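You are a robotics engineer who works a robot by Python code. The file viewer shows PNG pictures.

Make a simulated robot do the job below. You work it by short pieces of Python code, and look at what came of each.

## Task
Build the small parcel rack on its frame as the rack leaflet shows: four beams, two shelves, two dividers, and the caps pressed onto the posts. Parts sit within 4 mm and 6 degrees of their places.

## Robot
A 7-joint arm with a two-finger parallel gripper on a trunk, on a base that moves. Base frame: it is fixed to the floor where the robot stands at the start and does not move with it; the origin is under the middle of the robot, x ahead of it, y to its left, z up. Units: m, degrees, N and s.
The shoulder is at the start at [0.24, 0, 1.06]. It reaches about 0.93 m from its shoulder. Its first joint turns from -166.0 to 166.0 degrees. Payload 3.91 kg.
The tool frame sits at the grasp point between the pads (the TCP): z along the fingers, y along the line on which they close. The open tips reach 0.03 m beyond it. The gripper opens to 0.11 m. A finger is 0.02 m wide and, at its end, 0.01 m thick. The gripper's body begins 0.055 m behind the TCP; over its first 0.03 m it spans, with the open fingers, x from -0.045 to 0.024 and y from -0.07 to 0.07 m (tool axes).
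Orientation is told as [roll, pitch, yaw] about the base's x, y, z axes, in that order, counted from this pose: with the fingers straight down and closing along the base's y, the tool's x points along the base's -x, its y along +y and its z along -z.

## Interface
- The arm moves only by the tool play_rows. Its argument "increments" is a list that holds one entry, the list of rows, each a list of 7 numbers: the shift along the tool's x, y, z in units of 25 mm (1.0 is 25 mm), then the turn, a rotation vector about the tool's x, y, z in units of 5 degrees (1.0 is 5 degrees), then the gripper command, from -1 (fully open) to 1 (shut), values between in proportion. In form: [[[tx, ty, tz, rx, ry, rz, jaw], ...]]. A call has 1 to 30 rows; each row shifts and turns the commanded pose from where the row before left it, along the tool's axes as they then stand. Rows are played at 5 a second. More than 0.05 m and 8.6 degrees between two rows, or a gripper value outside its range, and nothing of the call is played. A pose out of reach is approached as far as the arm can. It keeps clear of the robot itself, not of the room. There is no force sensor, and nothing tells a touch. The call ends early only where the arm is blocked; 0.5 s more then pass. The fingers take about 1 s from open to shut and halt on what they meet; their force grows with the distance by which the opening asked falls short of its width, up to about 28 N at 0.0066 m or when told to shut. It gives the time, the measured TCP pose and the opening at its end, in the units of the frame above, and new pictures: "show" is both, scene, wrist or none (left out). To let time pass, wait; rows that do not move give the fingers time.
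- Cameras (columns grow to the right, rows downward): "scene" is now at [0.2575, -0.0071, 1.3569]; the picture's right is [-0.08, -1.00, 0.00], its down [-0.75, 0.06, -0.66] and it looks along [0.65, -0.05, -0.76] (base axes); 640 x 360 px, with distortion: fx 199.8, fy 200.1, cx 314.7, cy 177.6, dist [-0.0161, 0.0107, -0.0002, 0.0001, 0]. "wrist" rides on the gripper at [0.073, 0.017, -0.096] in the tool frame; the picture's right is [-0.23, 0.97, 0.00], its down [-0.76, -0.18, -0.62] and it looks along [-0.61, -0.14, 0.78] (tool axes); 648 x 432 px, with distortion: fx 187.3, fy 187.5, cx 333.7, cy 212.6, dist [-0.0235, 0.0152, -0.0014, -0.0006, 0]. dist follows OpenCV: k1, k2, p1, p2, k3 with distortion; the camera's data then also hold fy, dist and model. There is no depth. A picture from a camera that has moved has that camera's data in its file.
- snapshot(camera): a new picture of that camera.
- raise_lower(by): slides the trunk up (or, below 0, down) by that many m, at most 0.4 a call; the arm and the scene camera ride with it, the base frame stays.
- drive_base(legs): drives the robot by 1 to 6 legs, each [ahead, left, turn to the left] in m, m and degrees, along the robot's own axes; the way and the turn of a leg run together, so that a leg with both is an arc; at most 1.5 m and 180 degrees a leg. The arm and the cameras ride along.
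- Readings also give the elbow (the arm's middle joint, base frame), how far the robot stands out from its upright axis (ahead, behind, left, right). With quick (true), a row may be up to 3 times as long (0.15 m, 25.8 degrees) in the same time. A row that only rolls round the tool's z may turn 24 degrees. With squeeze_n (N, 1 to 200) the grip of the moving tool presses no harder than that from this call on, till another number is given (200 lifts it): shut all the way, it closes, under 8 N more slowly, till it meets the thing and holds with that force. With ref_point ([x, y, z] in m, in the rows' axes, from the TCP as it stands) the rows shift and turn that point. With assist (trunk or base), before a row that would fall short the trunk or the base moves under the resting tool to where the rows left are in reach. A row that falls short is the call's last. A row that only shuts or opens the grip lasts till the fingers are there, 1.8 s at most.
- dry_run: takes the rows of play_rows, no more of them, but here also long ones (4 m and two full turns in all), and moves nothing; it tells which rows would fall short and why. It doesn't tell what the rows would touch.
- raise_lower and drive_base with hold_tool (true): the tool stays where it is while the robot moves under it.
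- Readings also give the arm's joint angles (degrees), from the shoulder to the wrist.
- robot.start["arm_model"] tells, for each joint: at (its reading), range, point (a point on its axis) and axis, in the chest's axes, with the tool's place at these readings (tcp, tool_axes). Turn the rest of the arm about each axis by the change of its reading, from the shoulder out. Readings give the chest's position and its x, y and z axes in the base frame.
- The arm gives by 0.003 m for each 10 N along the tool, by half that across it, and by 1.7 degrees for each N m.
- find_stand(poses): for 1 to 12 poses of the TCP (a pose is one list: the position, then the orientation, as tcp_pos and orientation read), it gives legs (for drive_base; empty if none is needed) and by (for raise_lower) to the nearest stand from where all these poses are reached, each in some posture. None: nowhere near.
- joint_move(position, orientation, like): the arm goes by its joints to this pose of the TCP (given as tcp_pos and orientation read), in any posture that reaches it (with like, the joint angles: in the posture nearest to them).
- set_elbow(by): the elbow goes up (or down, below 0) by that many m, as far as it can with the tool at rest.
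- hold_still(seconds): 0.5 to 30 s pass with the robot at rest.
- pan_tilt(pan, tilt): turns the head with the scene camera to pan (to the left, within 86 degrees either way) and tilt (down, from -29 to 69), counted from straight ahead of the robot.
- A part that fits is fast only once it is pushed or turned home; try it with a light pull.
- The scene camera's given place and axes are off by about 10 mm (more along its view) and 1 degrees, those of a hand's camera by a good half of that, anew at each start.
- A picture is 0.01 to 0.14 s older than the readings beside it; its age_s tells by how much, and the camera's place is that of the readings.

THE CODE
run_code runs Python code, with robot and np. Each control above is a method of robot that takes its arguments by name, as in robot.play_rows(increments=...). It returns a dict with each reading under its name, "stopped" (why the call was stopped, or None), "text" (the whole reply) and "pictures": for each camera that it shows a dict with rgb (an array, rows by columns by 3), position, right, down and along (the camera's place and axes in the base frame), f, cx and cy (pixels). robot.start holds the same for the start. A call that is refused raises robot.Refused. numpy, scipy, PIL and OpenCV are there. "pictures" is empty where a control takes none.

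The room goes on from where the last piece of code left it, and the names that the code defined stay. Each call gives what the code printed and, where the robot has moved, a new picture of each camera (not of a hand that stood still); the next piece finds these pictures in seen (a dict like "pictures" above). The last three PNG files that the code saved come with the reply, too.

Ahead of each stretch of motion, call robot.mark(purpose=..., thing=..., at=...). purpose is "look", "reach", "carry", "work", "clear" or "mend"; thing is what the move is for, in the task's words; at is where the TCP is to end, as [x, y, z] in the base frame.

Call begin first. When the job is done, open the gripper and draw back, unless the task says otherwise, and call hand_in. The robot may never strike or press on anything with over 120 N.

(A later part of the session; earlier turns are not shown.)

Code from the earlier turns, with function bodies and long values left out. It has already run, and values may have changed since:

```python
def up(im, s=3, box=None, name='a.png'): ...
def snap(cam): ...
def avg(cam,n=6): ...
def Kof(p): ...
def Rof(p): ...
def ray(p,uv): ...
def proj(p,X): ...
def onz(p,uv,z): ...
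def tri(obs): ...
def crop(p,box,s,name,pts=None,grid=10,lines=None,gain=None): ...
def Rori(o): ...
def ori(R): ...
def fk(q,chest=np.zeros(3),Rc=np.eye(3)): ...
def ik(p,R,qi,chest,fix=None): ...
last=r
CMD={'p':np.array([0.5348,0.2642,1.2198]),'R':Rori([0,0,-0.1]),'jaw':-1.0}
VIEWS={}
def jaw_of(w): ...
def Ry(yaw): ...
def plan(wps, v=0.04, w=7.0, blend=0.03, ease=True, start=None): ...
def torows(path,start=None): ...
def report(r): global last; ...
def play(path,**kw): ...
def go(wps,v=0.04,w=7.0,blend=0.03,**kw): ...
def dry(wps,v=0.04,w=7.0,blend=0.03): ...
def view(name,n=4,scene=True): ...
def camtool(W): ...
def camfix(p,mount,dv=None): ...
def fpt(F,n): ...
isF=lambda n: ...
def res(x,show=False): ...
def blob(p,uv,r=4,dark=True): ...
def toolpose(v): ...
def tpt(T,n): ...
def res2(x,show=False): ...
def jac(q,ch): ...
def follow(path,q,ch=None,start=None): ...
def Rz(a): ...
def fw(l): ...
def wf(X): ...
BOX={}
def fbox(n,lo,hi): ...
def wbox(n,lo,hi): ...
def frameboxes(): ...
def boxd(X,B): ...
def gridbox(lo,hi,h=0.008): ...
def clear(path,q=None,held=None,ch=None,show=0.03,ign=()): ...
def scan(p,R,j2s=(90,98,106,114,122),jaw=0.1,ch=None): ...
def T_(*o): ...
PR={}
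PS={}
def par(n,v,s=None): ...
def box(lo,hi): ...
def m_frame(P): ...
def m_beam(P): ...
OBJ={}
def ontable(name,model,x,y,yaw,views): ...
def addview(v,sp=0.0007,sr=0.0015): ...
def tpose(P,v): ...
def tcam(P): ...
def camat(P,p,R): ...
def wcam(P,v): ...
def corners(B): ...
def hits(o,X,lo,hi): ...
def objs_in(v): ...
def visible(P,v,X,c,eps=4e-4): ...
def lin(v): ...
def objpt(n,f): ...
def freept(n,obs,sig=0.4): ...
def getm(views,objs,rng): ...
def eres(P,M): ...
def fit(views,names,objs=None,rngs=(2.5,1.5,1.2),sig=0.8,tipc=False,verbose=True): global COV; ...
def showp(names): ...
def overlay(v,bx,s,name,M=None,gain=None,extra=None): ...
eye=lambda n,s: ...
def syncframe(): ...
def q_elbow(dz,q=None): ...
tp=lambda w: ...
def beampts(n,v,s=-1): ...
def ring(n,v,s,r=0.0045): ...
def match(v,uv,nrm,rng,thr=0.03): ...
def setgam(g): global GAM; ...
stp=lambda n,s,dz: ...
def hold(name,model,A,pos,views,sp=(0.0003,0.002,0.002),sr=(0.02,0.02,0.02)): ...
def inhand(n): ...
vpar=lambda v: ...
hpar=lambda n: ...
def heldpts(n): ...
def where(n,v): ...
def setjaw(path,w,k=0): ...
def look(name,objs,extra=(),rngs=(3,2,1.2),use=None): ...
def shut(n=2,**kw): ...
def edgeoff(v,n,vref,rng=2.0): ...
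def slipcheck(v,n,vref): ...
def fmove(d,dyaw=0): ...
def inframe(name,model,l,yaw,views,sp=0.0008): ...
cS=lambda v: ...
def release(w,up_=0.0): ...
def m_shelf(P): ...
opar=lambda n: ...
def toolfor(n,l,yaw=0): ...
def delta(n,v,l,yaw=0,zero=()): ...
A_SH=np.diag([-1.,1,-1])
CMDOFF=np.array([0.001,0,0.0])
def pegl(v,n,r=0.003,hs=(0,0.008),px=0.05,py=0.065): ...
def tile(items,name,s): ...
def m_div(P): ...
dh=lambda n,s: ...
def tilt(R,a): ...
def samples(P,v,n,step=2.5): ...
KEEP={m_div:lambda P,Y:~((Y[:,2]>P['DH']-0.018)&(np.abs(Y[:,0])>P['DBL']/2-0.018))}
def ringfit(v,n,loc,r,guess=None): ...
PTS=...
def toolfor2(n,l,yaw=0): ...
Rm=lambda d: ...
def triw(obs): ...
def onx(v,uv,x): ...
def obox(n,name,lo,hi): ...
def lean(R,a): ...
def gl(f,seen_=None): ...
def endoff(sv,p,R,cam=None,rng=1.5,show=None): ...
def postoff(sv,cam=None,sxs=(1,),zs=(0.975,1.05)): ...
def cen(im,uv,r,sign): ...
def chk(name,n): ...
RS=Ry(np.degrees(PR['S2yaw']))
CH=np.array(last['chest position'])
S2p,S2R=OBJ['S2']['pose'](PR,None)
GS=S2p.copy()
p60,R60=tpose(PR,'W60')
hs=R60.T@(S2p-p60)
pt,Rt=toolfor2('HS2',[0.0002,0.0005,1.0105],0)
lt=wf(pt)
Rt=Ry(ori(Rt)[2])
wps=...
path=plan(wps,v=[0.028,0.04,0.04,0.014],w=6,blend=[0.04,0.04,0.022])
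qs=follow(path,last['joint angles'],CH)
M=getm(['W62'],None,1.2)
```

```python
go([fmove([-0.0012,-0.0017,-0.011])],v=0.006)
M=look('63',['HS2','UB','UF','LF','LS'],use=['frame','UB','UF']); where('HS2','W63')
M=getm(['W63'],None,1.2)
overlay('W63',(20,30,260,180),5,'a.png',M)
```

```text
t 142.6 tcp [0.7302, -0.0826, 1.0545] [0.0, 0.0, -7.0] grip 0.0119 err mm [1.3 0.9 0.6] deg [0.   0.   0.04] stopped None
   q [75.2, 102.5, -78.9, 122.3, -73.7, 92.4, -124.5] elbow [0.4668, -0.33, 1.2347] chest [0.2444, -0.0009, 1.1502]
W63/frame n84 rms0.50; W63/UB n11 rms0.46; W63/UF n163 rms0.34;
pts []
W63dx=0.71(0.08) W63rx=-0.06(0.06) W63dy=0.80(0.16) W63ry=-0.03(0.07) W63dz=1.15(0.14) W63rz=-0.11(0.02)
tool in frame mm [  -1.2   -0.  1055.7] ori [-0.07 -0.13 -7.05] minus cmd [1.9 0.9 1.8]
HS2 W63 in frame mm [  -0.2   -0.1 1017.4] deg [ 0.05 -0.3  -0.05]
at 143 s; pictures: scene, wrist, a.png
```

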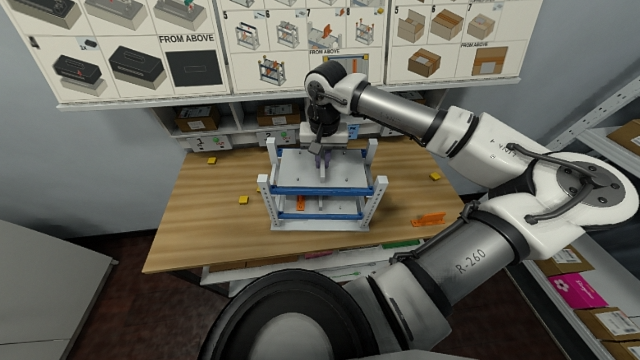

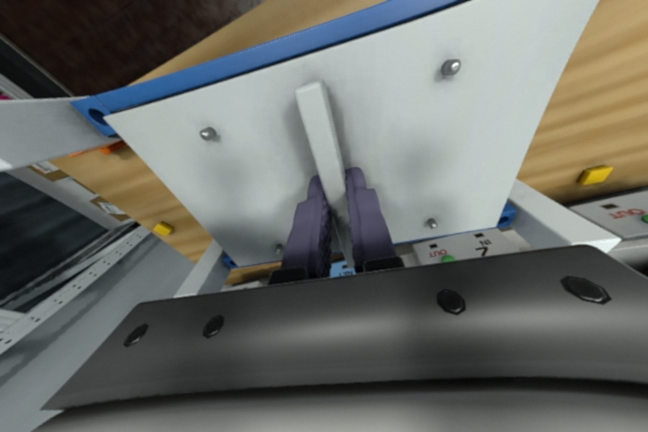

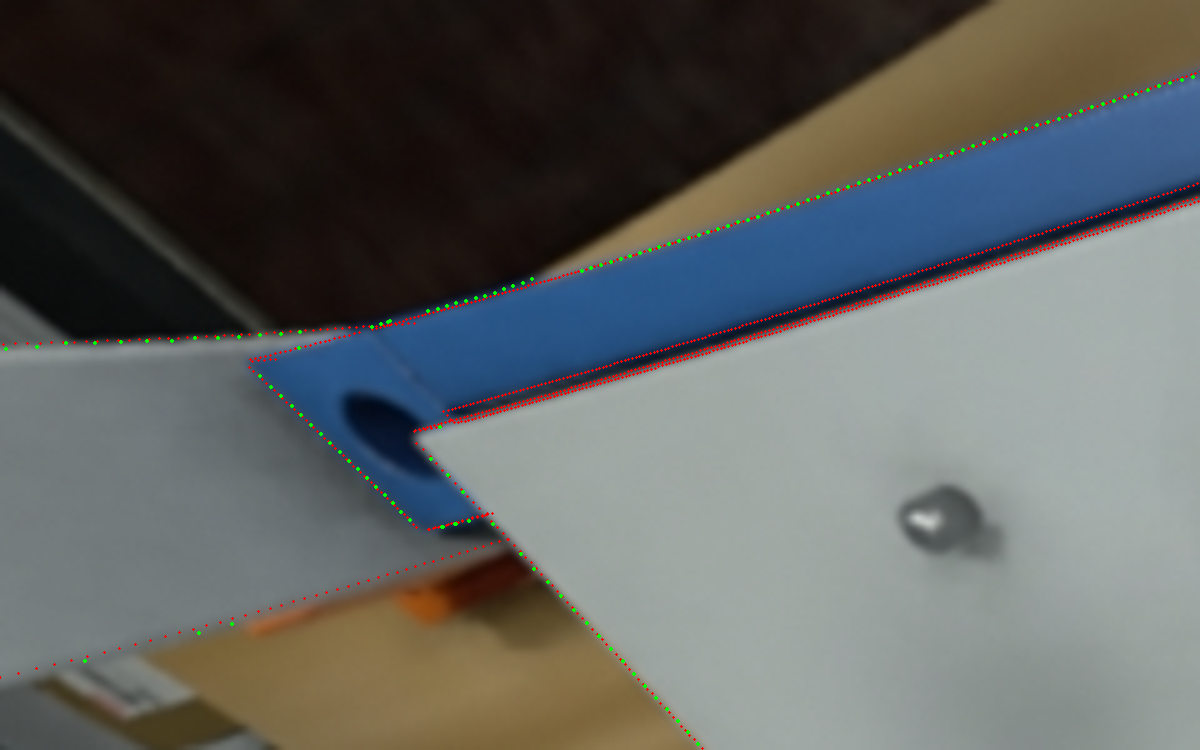

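```python
go([fmove([0.0001,0.0003,-0.0095])],v=0.004)
M=look('64',['HS2','UB','UF','LF','LS'],use=['frame','UB','UF']); where('HS2','W64'); slipcheck('W64','HS2','W63')
crop(VIEWS['W64'],(20,30,260,180),5,'a.png',grid=0)
crop(VIEWS['S64'],(250,125,400,215),8,'b.png',grid=0)
```

```text
t 143.6 tcp [0.7307, -0.0826, 1.0486] [0.0, 0.1, -6.9] grip 0.0119 err mm [1.6 0.6 4.2] deg [0.01 0.1  0.14] stopped None
   q [75.1, 102.0, -79.8, 122.5, -74.3, 92.0, -124.4] elbow [0.4703, -0.3317, 1.2303] chest [0.2435, -0.0004, 1.15]
W64/frame n75 rms0.48; W64/UB n48 rms0.42; W64/UF n162 rms0.27;
pts []
W64dx=0.41(0.08) W64rx=-0.01(0.06) W64dy=0.25(0.16) W64ry=0.05(0.07) W64dz=1.31(0.10) W64rz=-0.06(0.02)
tool in frame mm [  -1.8    0.5 1048.7] ori [ 0.    0.15 -6.95] minus cmd [1.3 1.1 4.4]
HS2 W64 in frame mm [  -1.     0.4 1010.4] deg [ 0.12 -0.01  0.05]
  slip px (0, 0, 2) [0.22, 0.22]
  slip px (0, 4, 5) [-0.06, -0.06, -0.0]
  slip px (0, 4, 6) [0.23, 0.22]
  slip px (0, 5, 7) [0.17]
  slip px (0, 6, 7) [0.0, -0.01, -0.06, -0.26]
  slip px (1, 4, 5) [-0.02, -0.02, -0.01]
  slip px (1, 4, 6) [-0.0]
  slip px (1, 6, 7) [-0.05, 0.01]
at 144 s; pictures: scene, wrist, a.png, b.png
```

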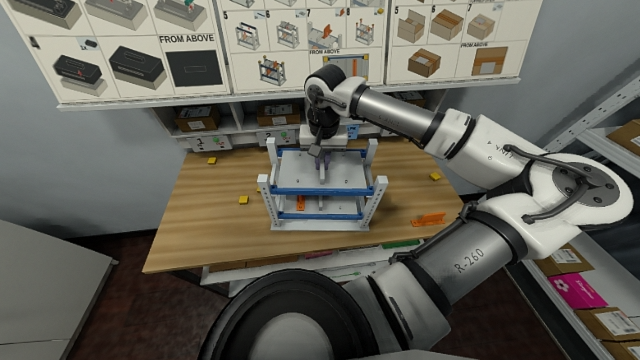

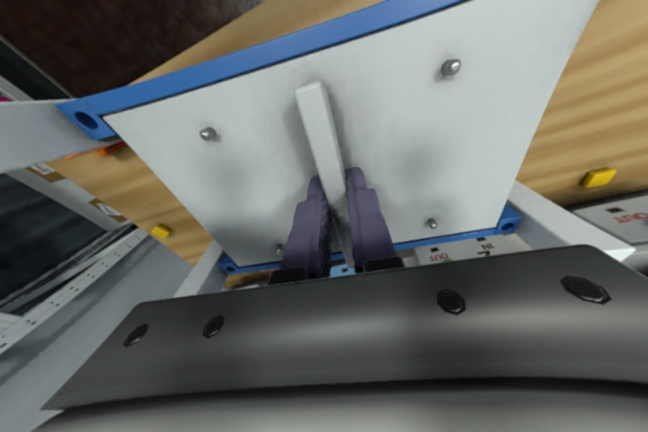

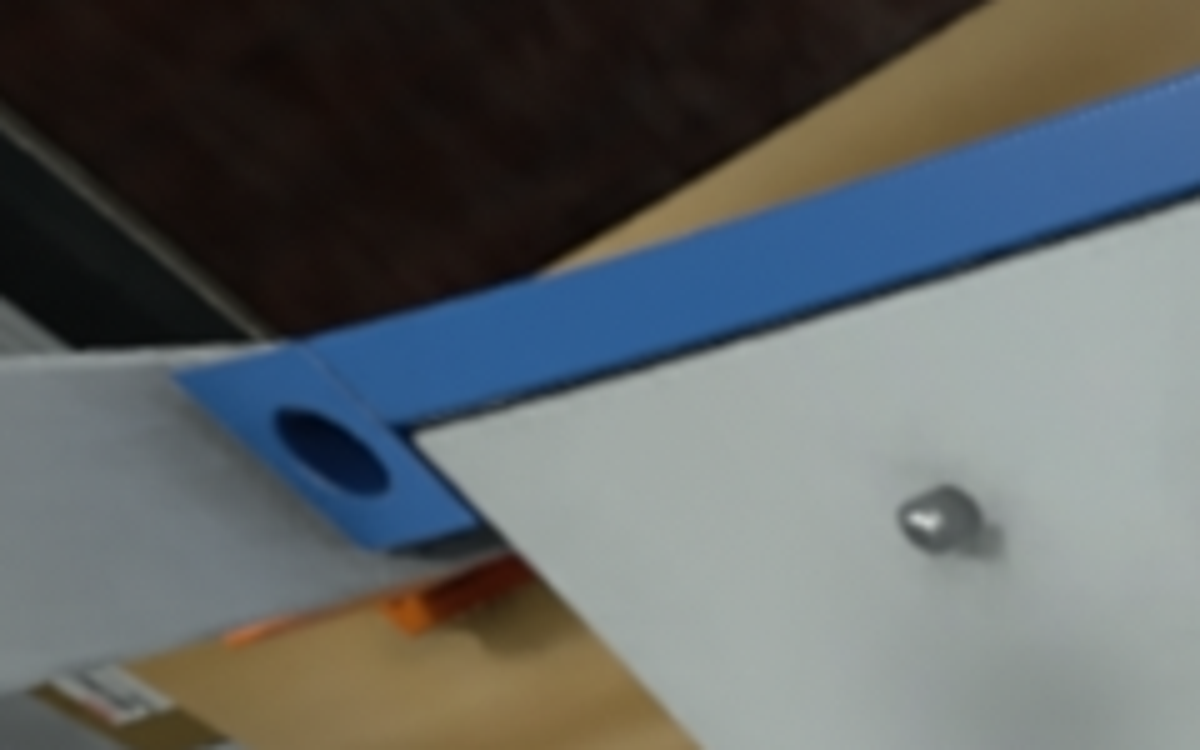

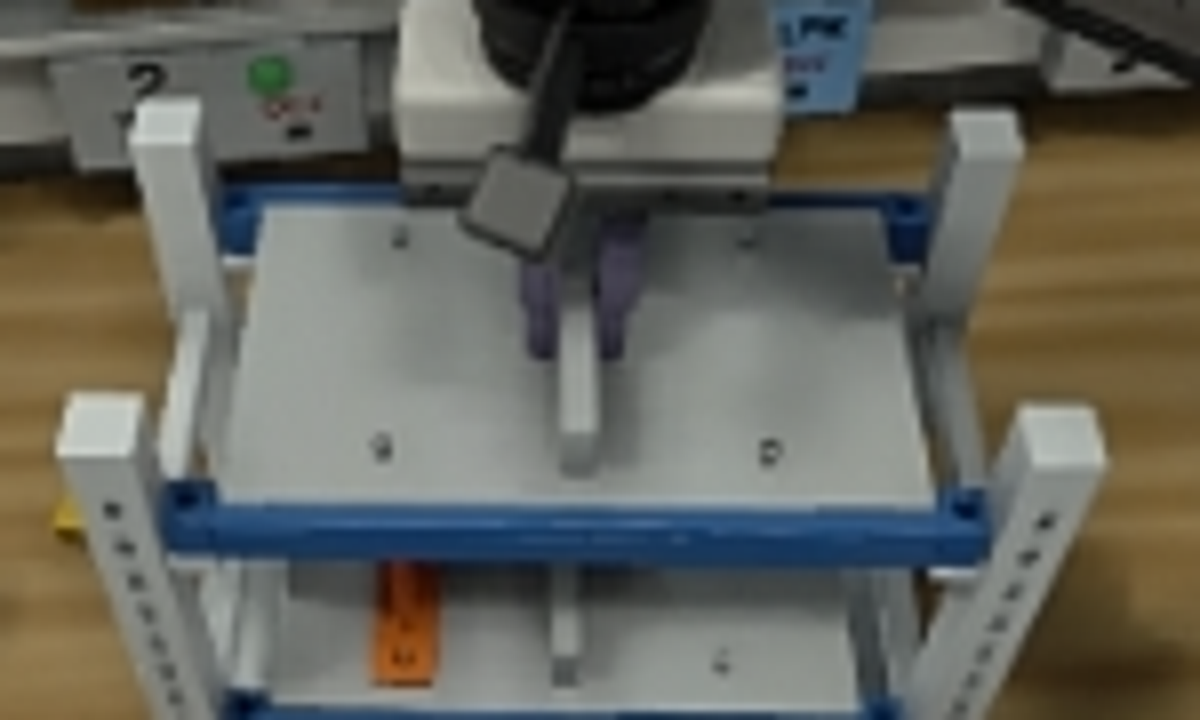

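```python
robot.mark(purpose='work',thing='upper shelf',at=fw([-0.0018,0.0005,1.0485]).round(4).tolist())
go([fmove([0,0,-0.002])],v=0.003)
robot.mark(purpose='clear',thing='upper shelf',at=fw([-0.0018,0.0005,1.09]).round(4).tolist())
release(0.035,up_=0.0055)
inframe('US',m_shelf,[-0.0008,0.0004,1.0104],0.05,[])
fbox('shelfU',[-0.07,-0.119,1.0104],[0.07,0.119,1.0152]); fbox('ribU',[-0.06,-0.006,1.015],[0.06,0.006,1.042])
M=look('65',['US','UB','UF','LF','LS'],use=['frame','UB','UF'])
M=fit(['W65'],['USx','USy','USz','USyaw'],objs=['US']); showp(['USx','USy','USz','USyaw'])
CH=np.array(last['chest position'])
V2p=np.array([PR['V2x'],PR['V2y'],0]); RV2=tilt(Ry(np.degrees(PR['V2yaw'])-180),-18); G2=V2p+[0,-0.003,0.838]
wps=[(CMD['p']+[0,0,0.04],None),(fw([0.0,-0.10,1.095]),Ry(-22)),(fw([-0.005,-0.28,1.085]),tilt(Ry(-55),-6)),(G2+[0.003,0.008,0.13],tilt(Ry(-84),-15)),(G2+[0,0.012,0.052],RV2)]
path=plan(wps,v=[0.02,0.04,0.04,0.04,0.025],w=7.5,blend=[0.015,0.04,0.05,0.04])
qs=follow(path,last['joint angles'],CH); print(np.array([np.r_[k,q[1],fk(q,CH)[2][3],p] for k,(q,(p,_,_)) in enumerate(zip(qs,path))])[::2])
qe=clear(path,show=0.04)
clear(plan([(G2,RV2)],v=0.015,start=dict(p=path[-1][0],R=RV2,jaw=jaw_of(0.035))),qe,show=0.04)
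```

```text
t 144.1 tcp [0.7307, -0.0826, 1.0486] [0.0, 0.1, -6.9] grip 0.0119 err mm [1.6 0.6 6.2] deg [0.01 0.1  0.14] stopped None
   q [75.0, 102.0, -79.8, 122.5, -74.3, 92.0, -124.3] elbow [0.4672, -0.3297, 1.231] chest [0.2433, -0.0005, 1.15]
t 145.0 tcp [0.7301, -0.0839, 1.0488] [0.0, 0.0, -6.9] grip 0.0345 err mm [ 1.  -0.7  0.9] deg [0.   0.   0.14] stopped None
   q [75.1, 102.1, -79.6, 122.5, -74.2, 92.1, -124.3] elbow [0.4682, -0.3322, 1.2314] chest [0.2437, -0.0005, 1.1498]
W65/frame n75 rms0.50; W65/UB n35 rms0.54; W65/UF n154 rms0.30;
pts []
W65dx=-0.06(0.08) W65rx=-0.08(0.06) W65dy=0.98(0.17) W65ry=0.06(0.07) W65dz=0.36(0.14) W65rz=-0.02(0.02)
tool in frame mm [  -1.9    0.2 1049.3] ori [-0.09  0.07 -6.91] minus cmd [1.1 0.9 1.4]
W65/US n316 rms0.24;
pts []
USx=-1.09(0.09) USy=0.07(0.04) USz=1009.90(0.04) USyaw=0.07(0.05)
[[  0.     102.7106   0.466   -0.3298   1.2359   0.7291  -0.0832   1.0588]
 [  2.     104.4394   0.4505  -0.3317   1.2484   0.7272  -0.1032   1.0893]
 [  4.     103.6491   0.4008  -0.3451   1.2435   0.7191  -0.1823   1.0937]
 [  6.     103.4737   0.3618  -0.3498   1.2417   0.7093  -0.25     1.0912]
 [  8.     103.0376   0.3303  -0.351    1.2378   0.6971  -0.3273   1.0858]
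 [ 10.     101.2135   0.3034  -0.3522   1.2239   0.676   -0.3893   1.0504]
 [ 12.      98.2304   0.2811  -0.3529   1.2015   0.6492  -0.4368   0.9945]
 [ 14.      95.6839   0.2757  -0.3542   1.1826   0.6369  -0.4563   0.9508]
 [ 16.      92.4213   0.2787  -0.3562   1.1591   0.6339  -0.4559   0.9012]]
18 rows; q end [ 106.   92. -101.  106. -110.   80.  -87.] elbow [ 0.28   -0.3565  1.1535] limit margins [58. 20. 46. 25. 54. 18. 45.]
    [('fing', 'div2', 9, 17), ('fing', 'ribU', 11, 0), ('fing', 'shelfU', 14, 0), ('fing', 'postBR', 37, 6), ('fing', 'postFR', 39, 5)]
5 rows; q end [ 104.   88. -105.  101. -114.   76.  -87.] elbow [ 0.2869 -0.3569  1.1256] limit margins [58. 33. 42. 42. 50. 36. 85.]
    [('fing', 'div2', 4, 1), ('body', 'div2', 32, 4)]
at 145 s; pictures: scene, wrist
```

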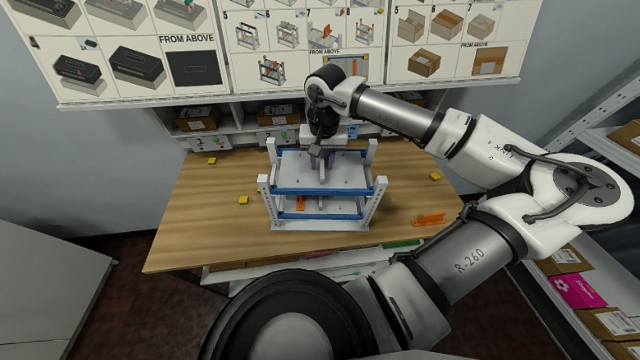

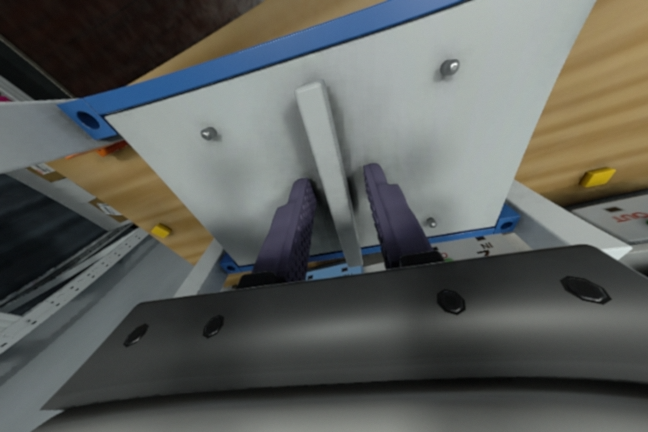

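```python
play(path[:2])
robot.mark(purpose='reach',thing='upper divider',at=G2.round(4).tolist())
play(path[2:])
M=look('66',['V2'],extra=opar('V2'),use=['V2'])
overlay('W66',(200,0,480,280),3.5,'a.png',M)
```

```text
t 145.8 tcp [0.7305, -0.0847, 1.0812] [0.1, 0.0, -7.0] grip 0.0345 err mm [ 1.5 -0.8  2.5] deg [ 0.1  -0.01  0.04] stopped None
   q [75.2, 104.0, -75.8, 120.7, -70.6, 94.6, -125.1] elbow [0.4655, -0.3281, 1.2468] chest [0.2436, -0.0005, 1.1498]
t 149.4 tcp [0.6355, -0.4543, 0.8921] [0.0, -18.1, -90.2] grip 0.0345 err mm [2.  1.  2.1] deg [-0.1   0.   -0.31] stopped None
   q [105.4, 92.4, -101.2, 105.7, -109.1, 79.1, -86.3] elbow [0.2831, -0.3576, 1.1599] chest [0.244, -0.0001, 1.1505]
W66/V2 n145 rms0.36;
pts []
W66dx=0.02(0.70) W66rx=-0.01(0.09) W66dy=-0.00(0.70) W66ry=0.04(0.08) W66dz=0.84(0.54) W66rz=0.00(0.09) V2x=633.59(0.72) V2y=-465.68(1.06) V2yaw=90.48(0.16)
tool in frame mm [ -50.6 -381.6  892.5] ori [  0.05 -18.08 -90.1 ] minus cmd [1.3 0.2 2.5]
at 149 s; pictures: scene, wrist, a.png
```

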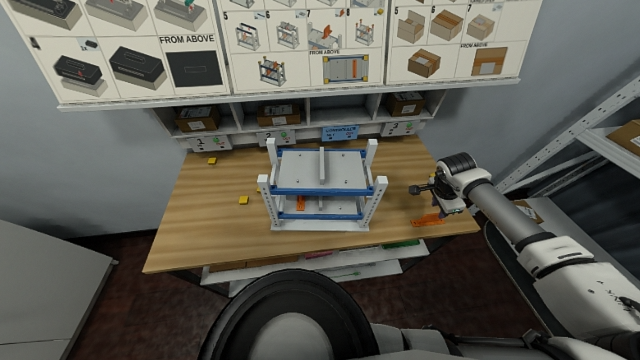

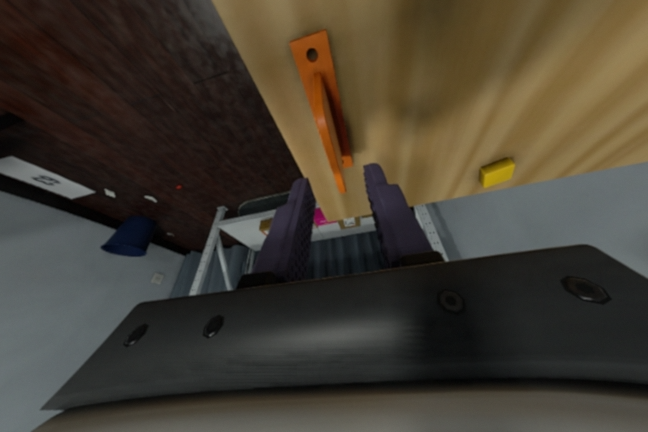

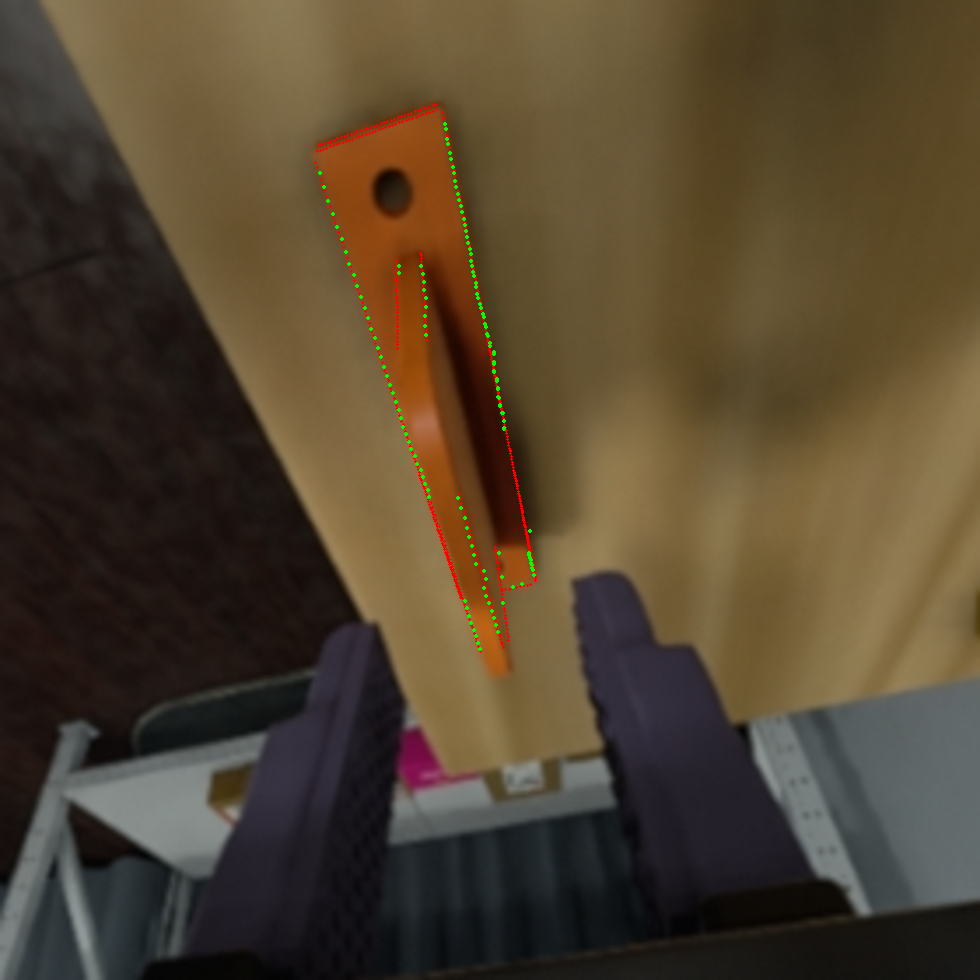

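```python
CH=np.array(last['chest position'])
V2p=np.array([PR['V2x'],PR['V2y'],0]); RV2=tilt(Ry(np.degrees(PR['V2yaw'])-180+0.15),-18); G2=V2p+[0,0.002,0.838]
go([(G2-[0.0013,0.0002,0.0018],RV2)],v=0.018)
M=look('67',['V2'],extra=opar('V2'),use=['V2']); p67,R67=tpose(PR,'W67'); pv,Rv=OBJ['V2']['pose'](PR,'W67'); h=R67.T@(pv-p67); print('divider in tool',h)
assert abs(h[1])<0.003
shut(3)
del BOX['div2']
robot.mark(purpose='carry',thing='upper divider',at=fw([-0.003,-0.065,1.072]).round(4).tolist())
go([(CMD['p']+[0,0,0.045],None)],v=0.015)
assert 0.002<last['grip_width']<0.008
h[1]=0
hold('HV2',m_div,OBJ['HV']['A'],h,[],sp=(0.001,0.0005,0.0007),sr=(0.01,0.004,0.01))
M=look('68',['HV2'],extra=hpar('HV2'),use=['HV2'])
u=ringfit('W68','HV2',[PR['Dhole'],0,PR['DT']],0.0039); PTS.append(('W68',dh('HV2',1),np.array(u),0.2))
M=fit(['W68'],hpar('HV2'),objs=['HV2']); showp(hpar('HV2'))
overlay('W68',(230,0,430,260),4,'a.png',M)
pt,Rt=toolfor2('HV2',[-0.001,-0.0648,1.0152],180.05); print(wf(pt),ori(Rt)); lt=wf(pt)
Rm=lambda d:Rz(np.radians(d))@CMD['R']
wps=[(np.array([0.665,-0.42,1.135]),Rm(35)),(fw([lt[0],lt[1],1.14]),Rt),(pt+[0,0,0.02]-CMDOFF,Rt)]
path=plan(wps,v=[0.04,0.04,0.014],w=7,blend=[0.06,0.02]); qe=clear(path,held=heldpts('HV2'),show=0.035); qe=clear(path[:-3],held=heldpts('HV2'),show=0.035)
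print(robot.dry_run(increments=[torows(path)])['text'])
```

```text
t 150.9 tcp [0.6344, -0.4644, 0.8373] [-0.1, -18.1, -89.5] grip 0.0345 err mm [ 2.1 -0.5  1.1] deg [-0.1   0.09 -0.16] stopped None
   q [104.5, 88.9, -105.6, 102.5, -113.3, 75.2, -86.9] elbow [0.287, -0.3576, 1.1266] chest [0.2448, -0.0001, 1.1437]
W67/V2 n185 rms0.32;
pts []
W67dx=0.04(0.70) W67rx=0.02(0.08) W67dy=-0.00(0.70) W67ry=-0.04(0.07) W67dz=0.44(0.31) W67rz=-0.00(0.09) V2x=633.92(0.70) V2y=-465.12(0.81) V2yaw=90.60(0.12)
tool in frame mm [ -50.4 -390.8  837.8] ori [  0.03 -18.12 -89.49] minus cmd [ 1.5 -0.4  1.6]
divider in tool [0.0169 0.0001 0.0542]
t 152.2 tcp [0.6343, -0.4644, 0.8373] [-0.1, -18.1, -89.5] grip 0.0053 err mm [ 2.  -0.5  1.1] deg [-0.1   0.09 -0.16] stopped None
   q [104.5, 88.9, -105.6, 102.5, -113.2, 75.2, -86.9] elbow [0.287, -0.3576, 1.1266] chest [0.2447, -0.0001, 1.1437]
t 153.4 tcp [0.6343, -0.4621, 0.8823] [-0.1, -18.1, -89.5] grip 0.0053 err mm [2.  1.8 1.1] deg [-0.1   0.09 -0.16] stopped None
   q [105.3, 92.8, -101.9, 104.5, -108.7, 77.8, -87.7] elbow [0.2831, -0.3565, 1.1566] chest [0.2448, -0.0001, 1.1437]
W68/HV2 n136 rms0.28;
pts []
W68dx=-0.00(0.70) W68rx=0.00(0.09) W68dy=0.00(0.70) W68ry=0.00(0.09) W68dz=0.00(0.70) W68rz=0.00(0.09) HV2x=16.76(0.38) HV2y=0.20(0.09) HV2z=54.20(0.41) HV2rx=-0.25(0.15) HV2ry=0.01(0.22) HV2rz=0.12(0.13)
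tool in frame mm [ -50.9 -389.4  882.5] ori [  0.05 -18.09 -89.51] minus cmd [1.2 1.  1.3]
ring W68 HV2 [310.34  68.91] pred [309.82  68.61] dia mm 6.89 n 32
W68/HV2 n136 rms0.30;
pts []
HV2x=16.62(0.11) HV2y=0.20(0.09) HV2z=54.26(0.40) HV2rx=-0.27(0.14) HV2ry=-0.02(0.22) HV2rz=0.16(0.13)
[-0.0019 -0.0647  1.0719] [ -0.3254 -17.9845  -6.8662]
19 rows; q end [  92.  106.  -73.  130.  -81.   80. -132.] elbow [ 0.363  -0.3448  1.2584] limit margins [56. 16. 46. 17. 56. 28. 37.]
    [('held', 'shelfU', 20, 18), ('held', 'beamUF', 20, 18), ('held', 'beamUB', 20, 18), ('held', 'postFR', 25, 10), ('held', 'postBR', 26, 11)]
16 rows; q end [  92.  108.  -69.  127.  -76.   83. -133.] elbow [ 0.363  -0.3404  1.2715] limit margins [56. 16. 46. 20. 56. 28. 37.]
    [('held', 'postFR', 25, 10), ('held', 'postBR', 26, 11)]
every row is in reach
at 153 s; pictures: scene, wrist, a.png
```

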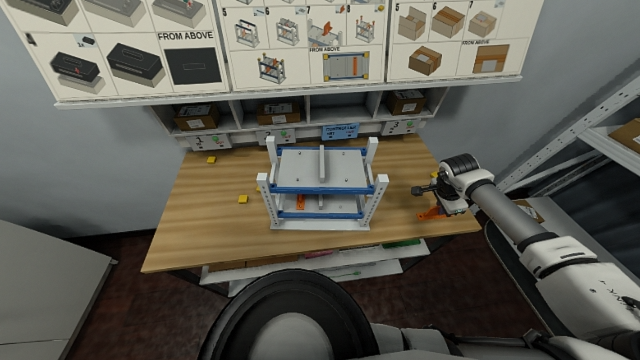

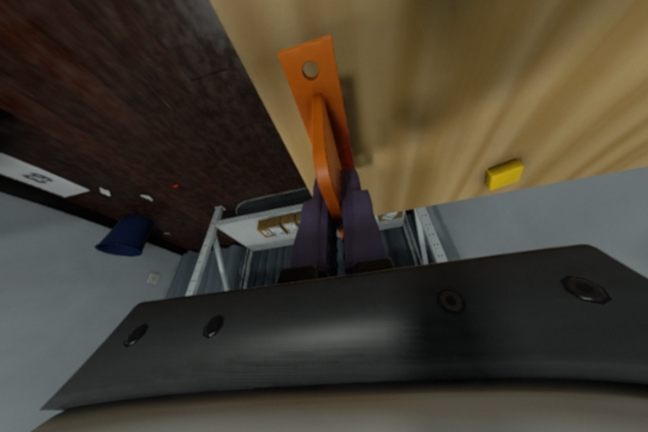

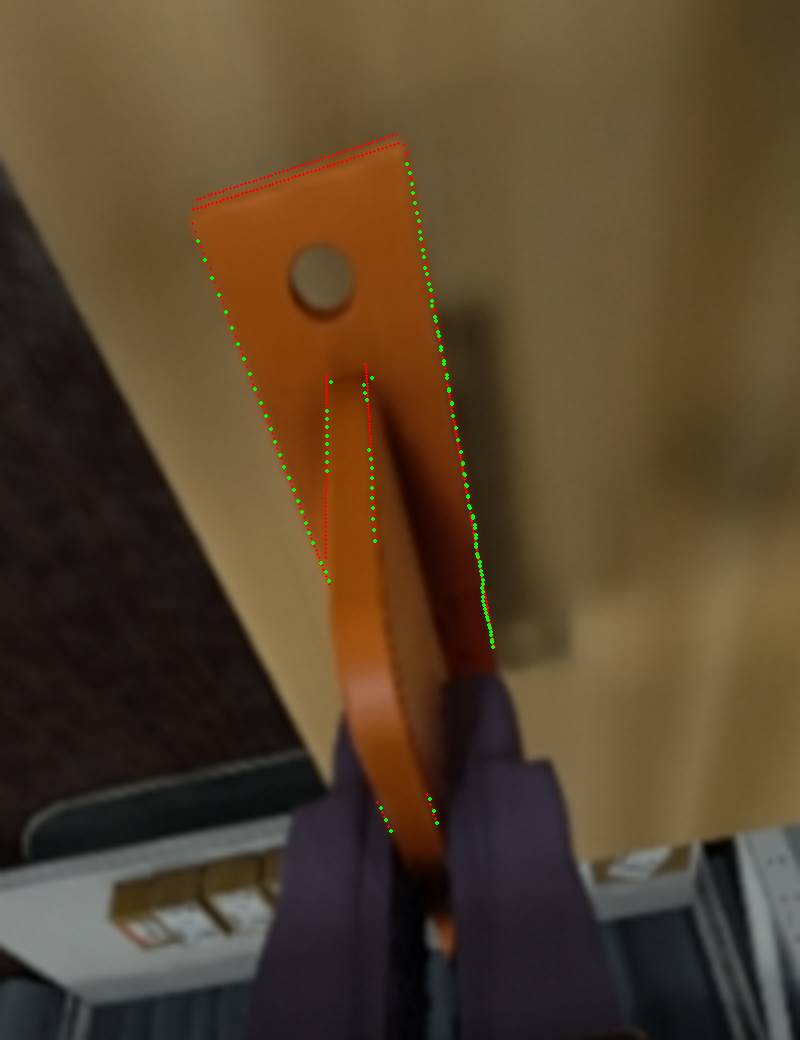

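```python
PTS.pop(); u=ringfit('W68','HV2',[PR['Dhole'],0,PR['DT']],0.0044,guess=(310.2,69.8)); PTS.append(('W68',dh('HV2',1),np.array(u),0.2))
PS['HV2rx']=0.002
M=fit(['W68'],hpar('HV2'),objs=['HV2']); showp(hpar('HV2'))
pt,Rt=toolfor2('HV2',[-0.001,-0.0648,1.0152],180.05); print(wf(pt),ori(Rt)); lt=wf(pt)
wps=[(np.array([0.665,-0.42,1.135]),Rm(35)),(fw([lt[0],lt[1],1.14]),Rt),(pt+[0,0,0.019]-[0.0015,0.0005,0.001],Rt)]
path=plan(wps,v=[0.04,0.04,0.014],w=7,blend=[0.06,0.02])
play(path)
M=look('69',['HV2','US','UB','UF'],use=['frame','US','UB','UF']); slipcheck('W69','HV2','W68'); where('HV2','W69')
overlay('W69',(0,0,648,300),2,'a.png',M)
crop(VIEWS['W69'],(285,40,335,95),12,'b.png',grid=10,lines=pegl('W69','US'))
```

```text
ring W68 HV2 [310.35  68.94] pred [309.95  68.92] dia mm 6.9 n 32
W68/HV2 n138 rms0.31;
pts []
HV2x=16.61(0.11) HV2y=0.14(0.08) HV2z=54.10(0.38) HV2rx=-0.11(0.09) HV2ry=-0.04(0.22) HV2rz=0.17(0.13)
[-0.0019 -0.0648  1.0718] [ -0.1616 -17.9599  -6.8519]
t 157.7 tcp [0.7204, -0.1468, 1.0913] [0.1, -18.1, -6.8] grip 0.0053 err mm [-0.3  0.5  1.5] deg [ 0.23 -0.17  0.13] stopped None
   q [92.5, 105.7, -72.1, 129.3, -79.7, 80.8, -132.6] elbow [0.364, -0.3474, 1.252] chest [0.2447, -0.0002, 1.1437]
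W69/frame n315 rms0.43; W69/UB n48 rms0.62; W69/UF n49 rms0.25; W69/US n241 rms0.20;
pts []
W69dx=-0.12(0.05) W69rx=0.04(0.03) W69dy=0.06(0.06) W69ry=-0.01(0.04) W69dz=0.47(0.04) W69rz=0.02(0.01)
tool in frame mm [  -3.   -65.1 1091.5] ori [  0.16 -18.13  -6.79] minus cmd [0.4 0.4 1.7]
  slip px (0, 0, 1) [0.15, -0.23, 0.03]
  slip px (0, 1, 3) [0.27]
  slip px (0, 4, 5) [0.14, -0.23, -0.0]
  slip px (0, 5, 7) [0.25]
  slip px (0, 6, 7) [0.16, -0.04, -0.24]
  slip px (1, 1, 5) [1.16]
  slip px (1, 3, 7) [0.55]
HV2 W69 in frame mm [  -1.9  -64.8 1034.9] deg [  -0.31    0.17 -179.78]
at 158 s; pictures: scene, wrist, a.png, b.png
```

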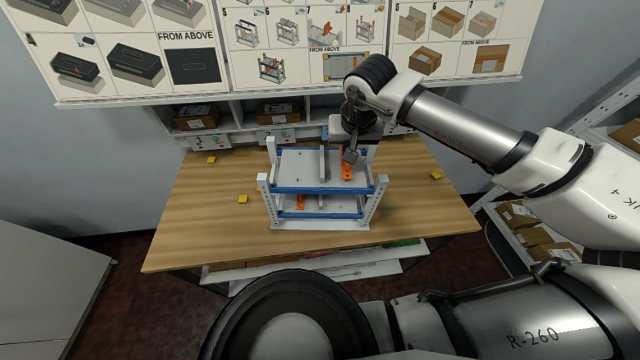

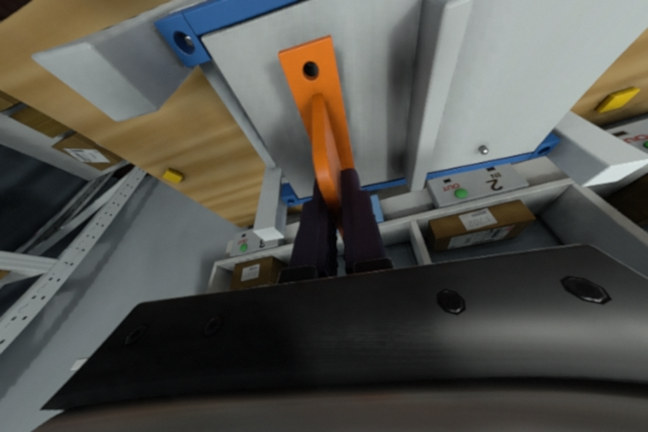

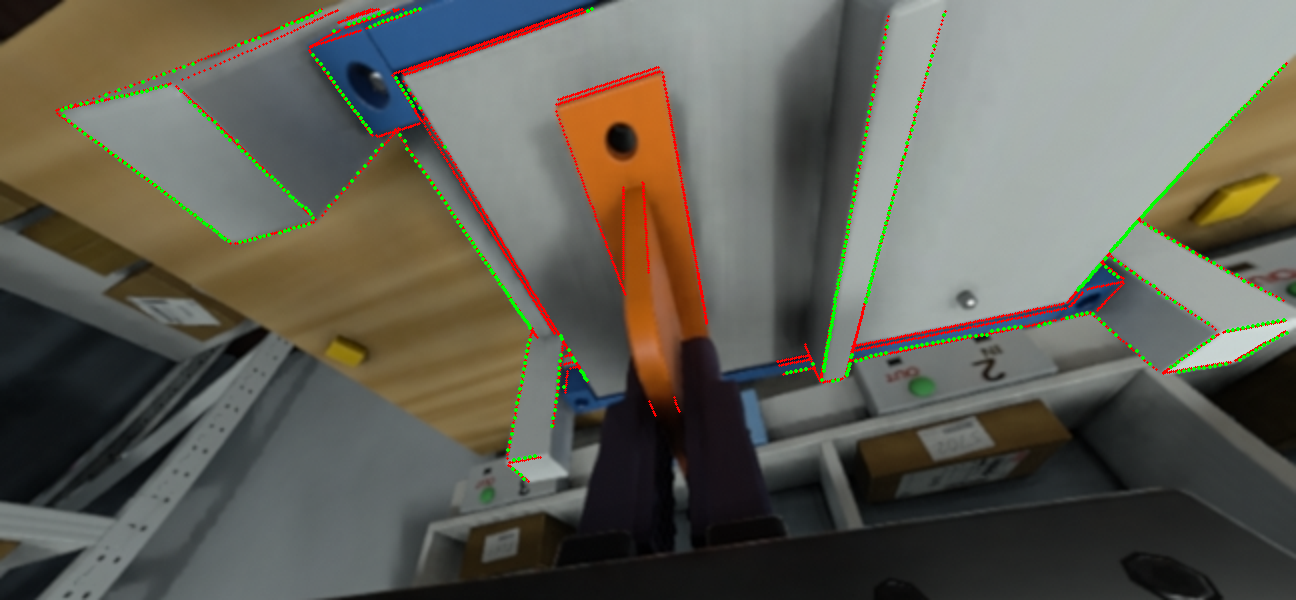

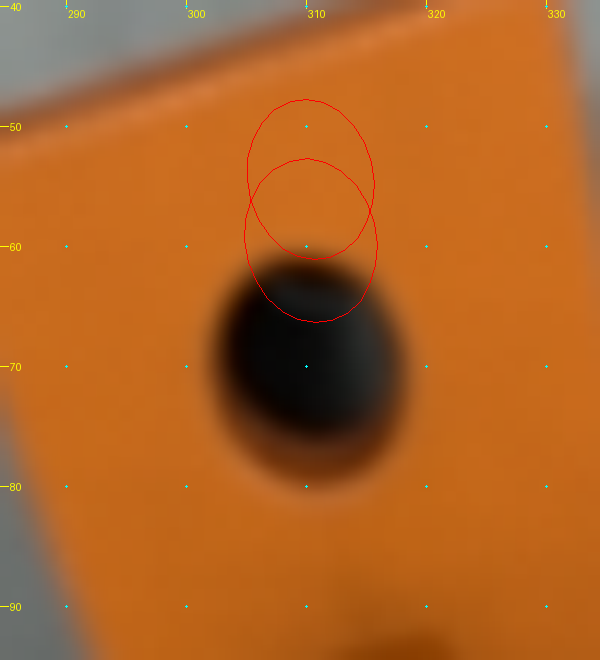

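```python
u=ringfit('W69','HV2',[PR['Dhole'],0,PR['DT']],0.0040,guess=(310.2,70.2)); PTS.append(('W69',dh('HV2',1),np.array(u),0.1))
M=fit(['W69'],hpar('HV2'),objs=['HV2']); showp(hpar('HV2')); where('HV2','W69')
d,dy=delta('HV2','W69',[-0.001,-0.0649,1.0152],180.05); print(d,dy)
go([fmove([0.6*d[0],0.6*d[1],-0.0105])],v=0.006)
M=look('70',['HV2','US','UB','UF'],use=['frame','US','UB','UF']); where('HV2','W70')
crop(VIEWS['W70'],(285,40,335,95),12,'b.png',grid=10,lines=pegl('W70','US'))
```

```text
ring W69 HV2 [310.39  70.8 ] pred [309.95  68.94] dia mm 7.79 n 32
W69/HV2 n134 rms0.20;
pts []
HV2x=15.89(0.08) HV2y=0.04(0.08) HV2z=54.21(0.40) HV2rx=0.03(0.09) HV2ry=0.06(0.22) HV2rz=0.26(0.12)
HV2 W69 in frame mm [  -1.2  -64.9 1035. ] deg [  -0.2     0.07 -179.91]
[ 0.0002 -0.     -0.0198] -0.03609186024846167
t 158.6 tcp [0.7222, -0.148, 1.0792] [0.0, -18.1, -6.8] grip 0.0053 err mm [ 1.4 -0.7 -0.1] deg [ 0.14 -0.16  0.1 ] stopped None
   q [92.4, 105.1, -73.7, 130.1, -81.4, 80.0, -132.1] elbow [0.3638, -0.3461, 1.2437] chest [0.2448, -0.0002, 1.1437]
W70/frame n316 rms0.51; W70/UB n51 rms0.59; W70/UF n46 rms0.32; W70/US n265 rms0.32;
pts []
W70dx=-0.26(0.05) W70rx=0.14(0.03) W70dy=0.17(0.05) W70ry=0.04(0.04) W70dz=-0.67(0.04) W70rz=0.09(0.01)
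tool in frame mm [  -2.1  -65.3 1079.4] ori [  0.14 -18.05  -6.7 ] minus cmd [1.1 0.  0.1]
HV2 W70 in frame mm [  -0.4  -65.2 1022.9] deg [  -0.18   -0.01 -179.84]
at 159 s; pictures: scene, wrist, b.png
```

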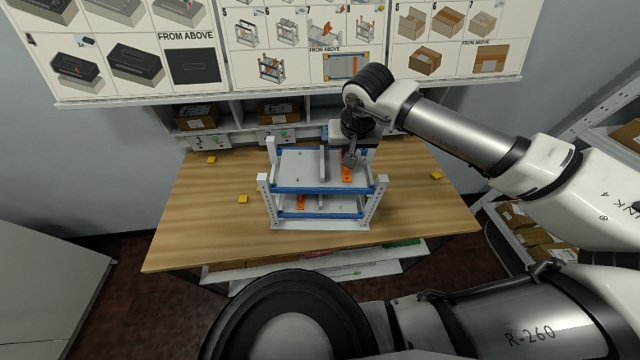

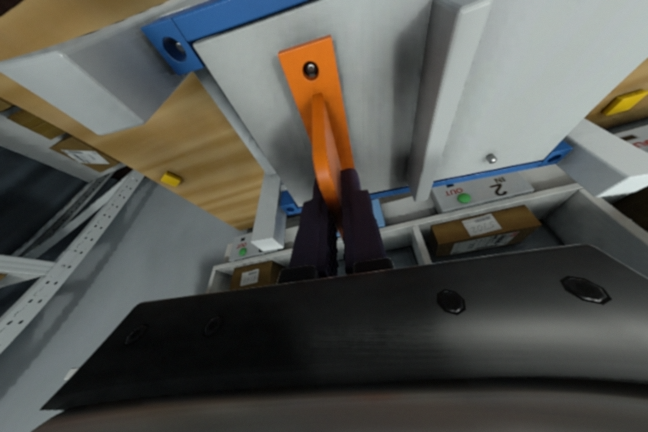

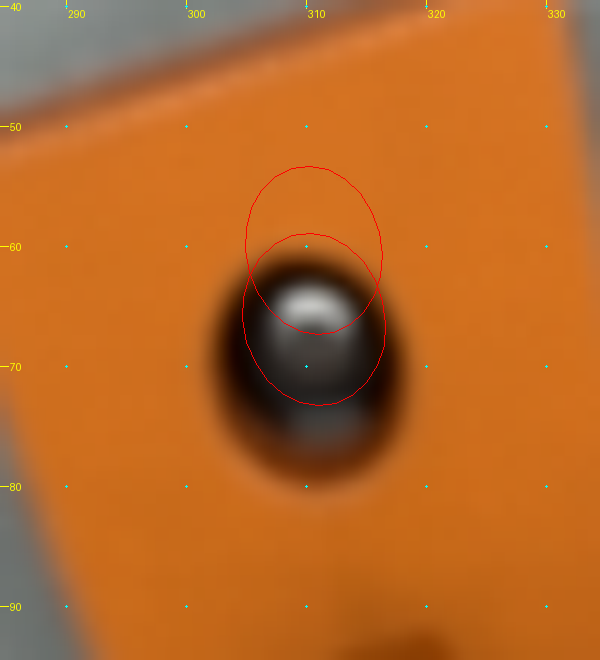

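```python
go([fmove([-0.0003,0.0001,-0.0105])],v=0.004)
M=look('71',['HV2','US','UB','UF'],use=['frame','US','UB','UF']); l,e=where('HV2','W71'); slipcheck('W71','HV2','W70')
assert l[2]<1.018
robot.mark(purpose='work',thing='upper divider',at=fw([-0.0025,-0.065,1.072]).round(4).tolist())
go([fmove([0,0,-0.003])],v=0.003)
M=look('72',['HV2','US','UB','UF'],use=['frame','US','UB','UF']); l,e=where('HV2','W72'); slipcheck('W72','HV2','W70')
crop(VIEWS['W72'],(255,20,375,150),7,'b.png',grid=10,lines=pegl('W72','US'))
```

```text
t 159.6 tcp [0.7232, -0.1465, 1.0718] [0.0, -18.1, -6.8] grip 0.0053 err mm [2.7 0.7 3. ] deg [ 0.14 -0.16  0.1 ] stopped None
   q [92.3, 104.6, -74.8, 130.5, -82.5, 79.4, -131.8] elbow [0.3633, -0.3488, 1.2441] chest [0.2444, -0.0, 1.144]
W71/frame n249 rms0.62; W71/UB n49 rms0.66; W71/UF n74 rms0.43; W71/US n273 rms0.37;
pts []
W71dx=-0.24(0.05) W71rx=0.15(0.03) W71dy=-0.57(0.05) W71ry=0.10(0.04) W71dz=0.81(0.04) W71rz=0.06(0.02)
tool in frame mm [  -2.3  -65.4 1072. ] ori [  0.15 -17.97  -6.73] minus cmd [ 1.2 -0.1  3.2]
HV2 W71 in frame mm [  -0.6  -65.2 1015.5] deg [  -0.19   -0.09 -179.86]
  slip px (0, 0, 1) [-0.03, -0.06, 0.06]
  slip px (0, 1, 3) [-0.12]
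  slip px (0, 4, 5) [-0.0, -0.06, 0.05]
  slip px (0, 5, 7) [-0.04]
  slip px (0, 6, 7) [-0.01, -0.0, 0.08]
  slip px (1, 1, 5) [-0.04]
  slip px (1, 3, 7) [-0.07]
t 160.0 tcp [0.7231, -0.1465, 1.0717] [0.0, -18.1, -6.8] grip 0.0053 err mm [2.6 0.7 5.9] deg [ 0.14 -0.16  0.1 ] stopped None
   q [92.3, 104.6, -74.9, 130.5, -82.5, 79.4, -131.8] elbow [0.3633, -0.3488, 1.2441] chest [0.2449, -0.0006, 1.1454]
W72/frame n222 rms0.39; W72/UB n48 rms0.59; W72/UF n85 rms0.37; W72/US n272 rms0.40;
pts []
W72dx=-0.51(0.05) W72rx=0.08(0.03) W72dy=-0.46(0.05) W72ry=-0.13(0.04) W72dz=1.79(0.04) W72rz=0.04(0.02)
tool in frame mm [  -2.6  -65.3 1071.9] ori [  0.1  -18.18  -6.74] minus cmd [0.9 0.  6.1]
HV2 W72 in frame mm [  -0.8  -65.1 1015.5] deg [  -0.15    0.12 -179.89]
  slip px (0, 0, 1) [-0.05, -0.05, 0.04]
  slip px (0, 1, 3) [-0.11]
  slip px (0, 4, 5) [-0.04, -0.05, 0.04]
  slip px (0, 5, 7) [-0.04]
  slip px (0, 6, 7) [-0.01, -0.01, 0.04]
  slip px (1, 1, 5) [-0.04]
  slip px (1, 3, 7) [-0.06]
at 160 s; pictures: scene, wrist, b.png
```

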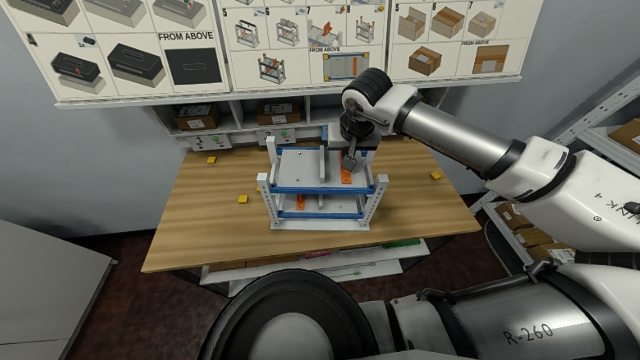

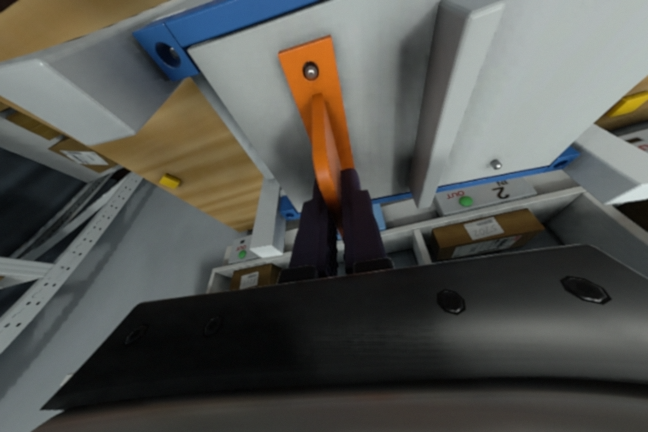

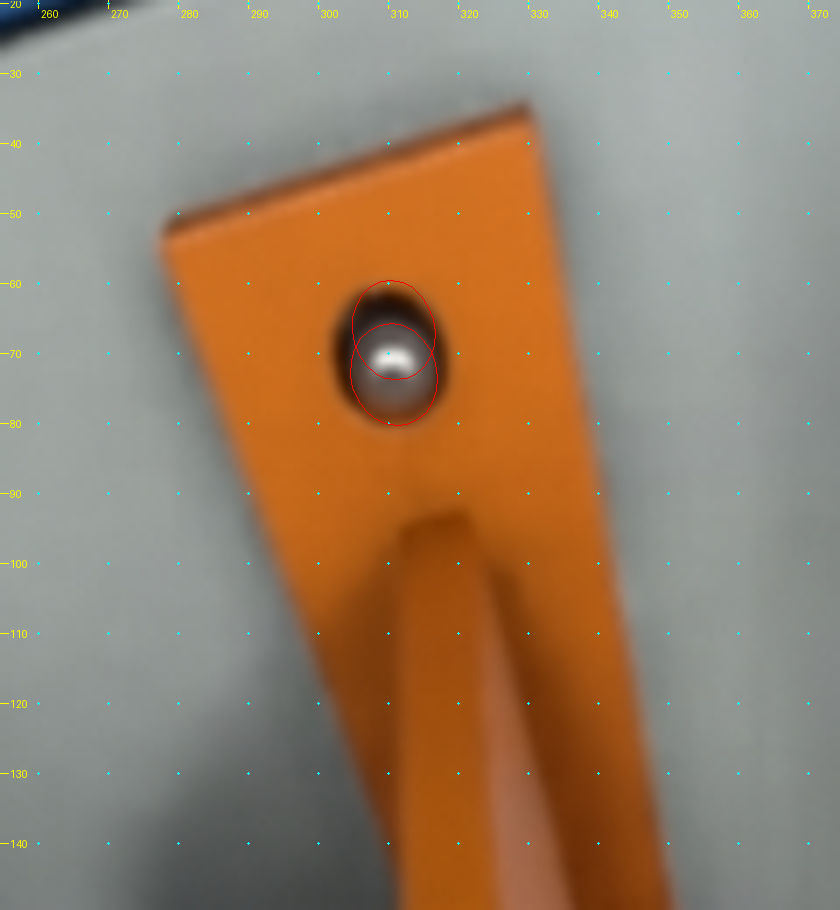

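```python
par('CW',0.030,0.002); par('CH',0.013,0.003)
def m_cap(P): return [box([-P['CW']/2,-P['CW']/2,0],[P['CW']/2,P['CW']/2,P['CH']])]
def kcap(P,X): # drop the rounded corners
    a=np.sort(np.abs(X[:,:2]),axis=1); return a[:,0]<P['CW']/2-0.003
KEEP[m_cap]=kcap
X4=onz(wcam(PR,'W68'),[(487.5,175),(524,165),(521,180),(489,191)],0.794); print(X4,X4.mean(0),np.degrees(np.arctan2(*(X4-np.roll(X4,1,0))[:,1::-1].T)))
ontable('K2',m_cap,0.797,0.204,-2,['W32','W33','W34','W36','W37'])
ontable('K3',m_cap,0.841,0.138,-16,['W32','W33','W34','W35','W36','W37'])
ontable('K1',m_cap,1.016,0.361,0,['W25','W51','W52','W54'])
ontable('K4',m_cap,X4.mean(0)[0],X4.mean(0)[1],0,['W66','W67','W68'])
crop(VIEWS['W68'],(470,145,540,205),14,'a.png',grid=10)
crop(VIEWS['W54'],(490,0,630,100),8,'b.png',grid=10)
crop(VIEWS['S49'],(225,0,395,85),7,'c.png',grid=0)
```

```text
[[ 0.7995 -0.5722  0.794 ]
 [ 0.8347 -0.5666  0.794 ]
 [ 0.8475 -0.5951  0.794 ]
 [ 0.8163 -0.607   0.794 ]] [ 0.8245 -0.5852  0.794 ] [ 115.7131    8.9528  -65.8019 -159.1388]
at 160 s; pictures: a.png, b.png, c.png
```

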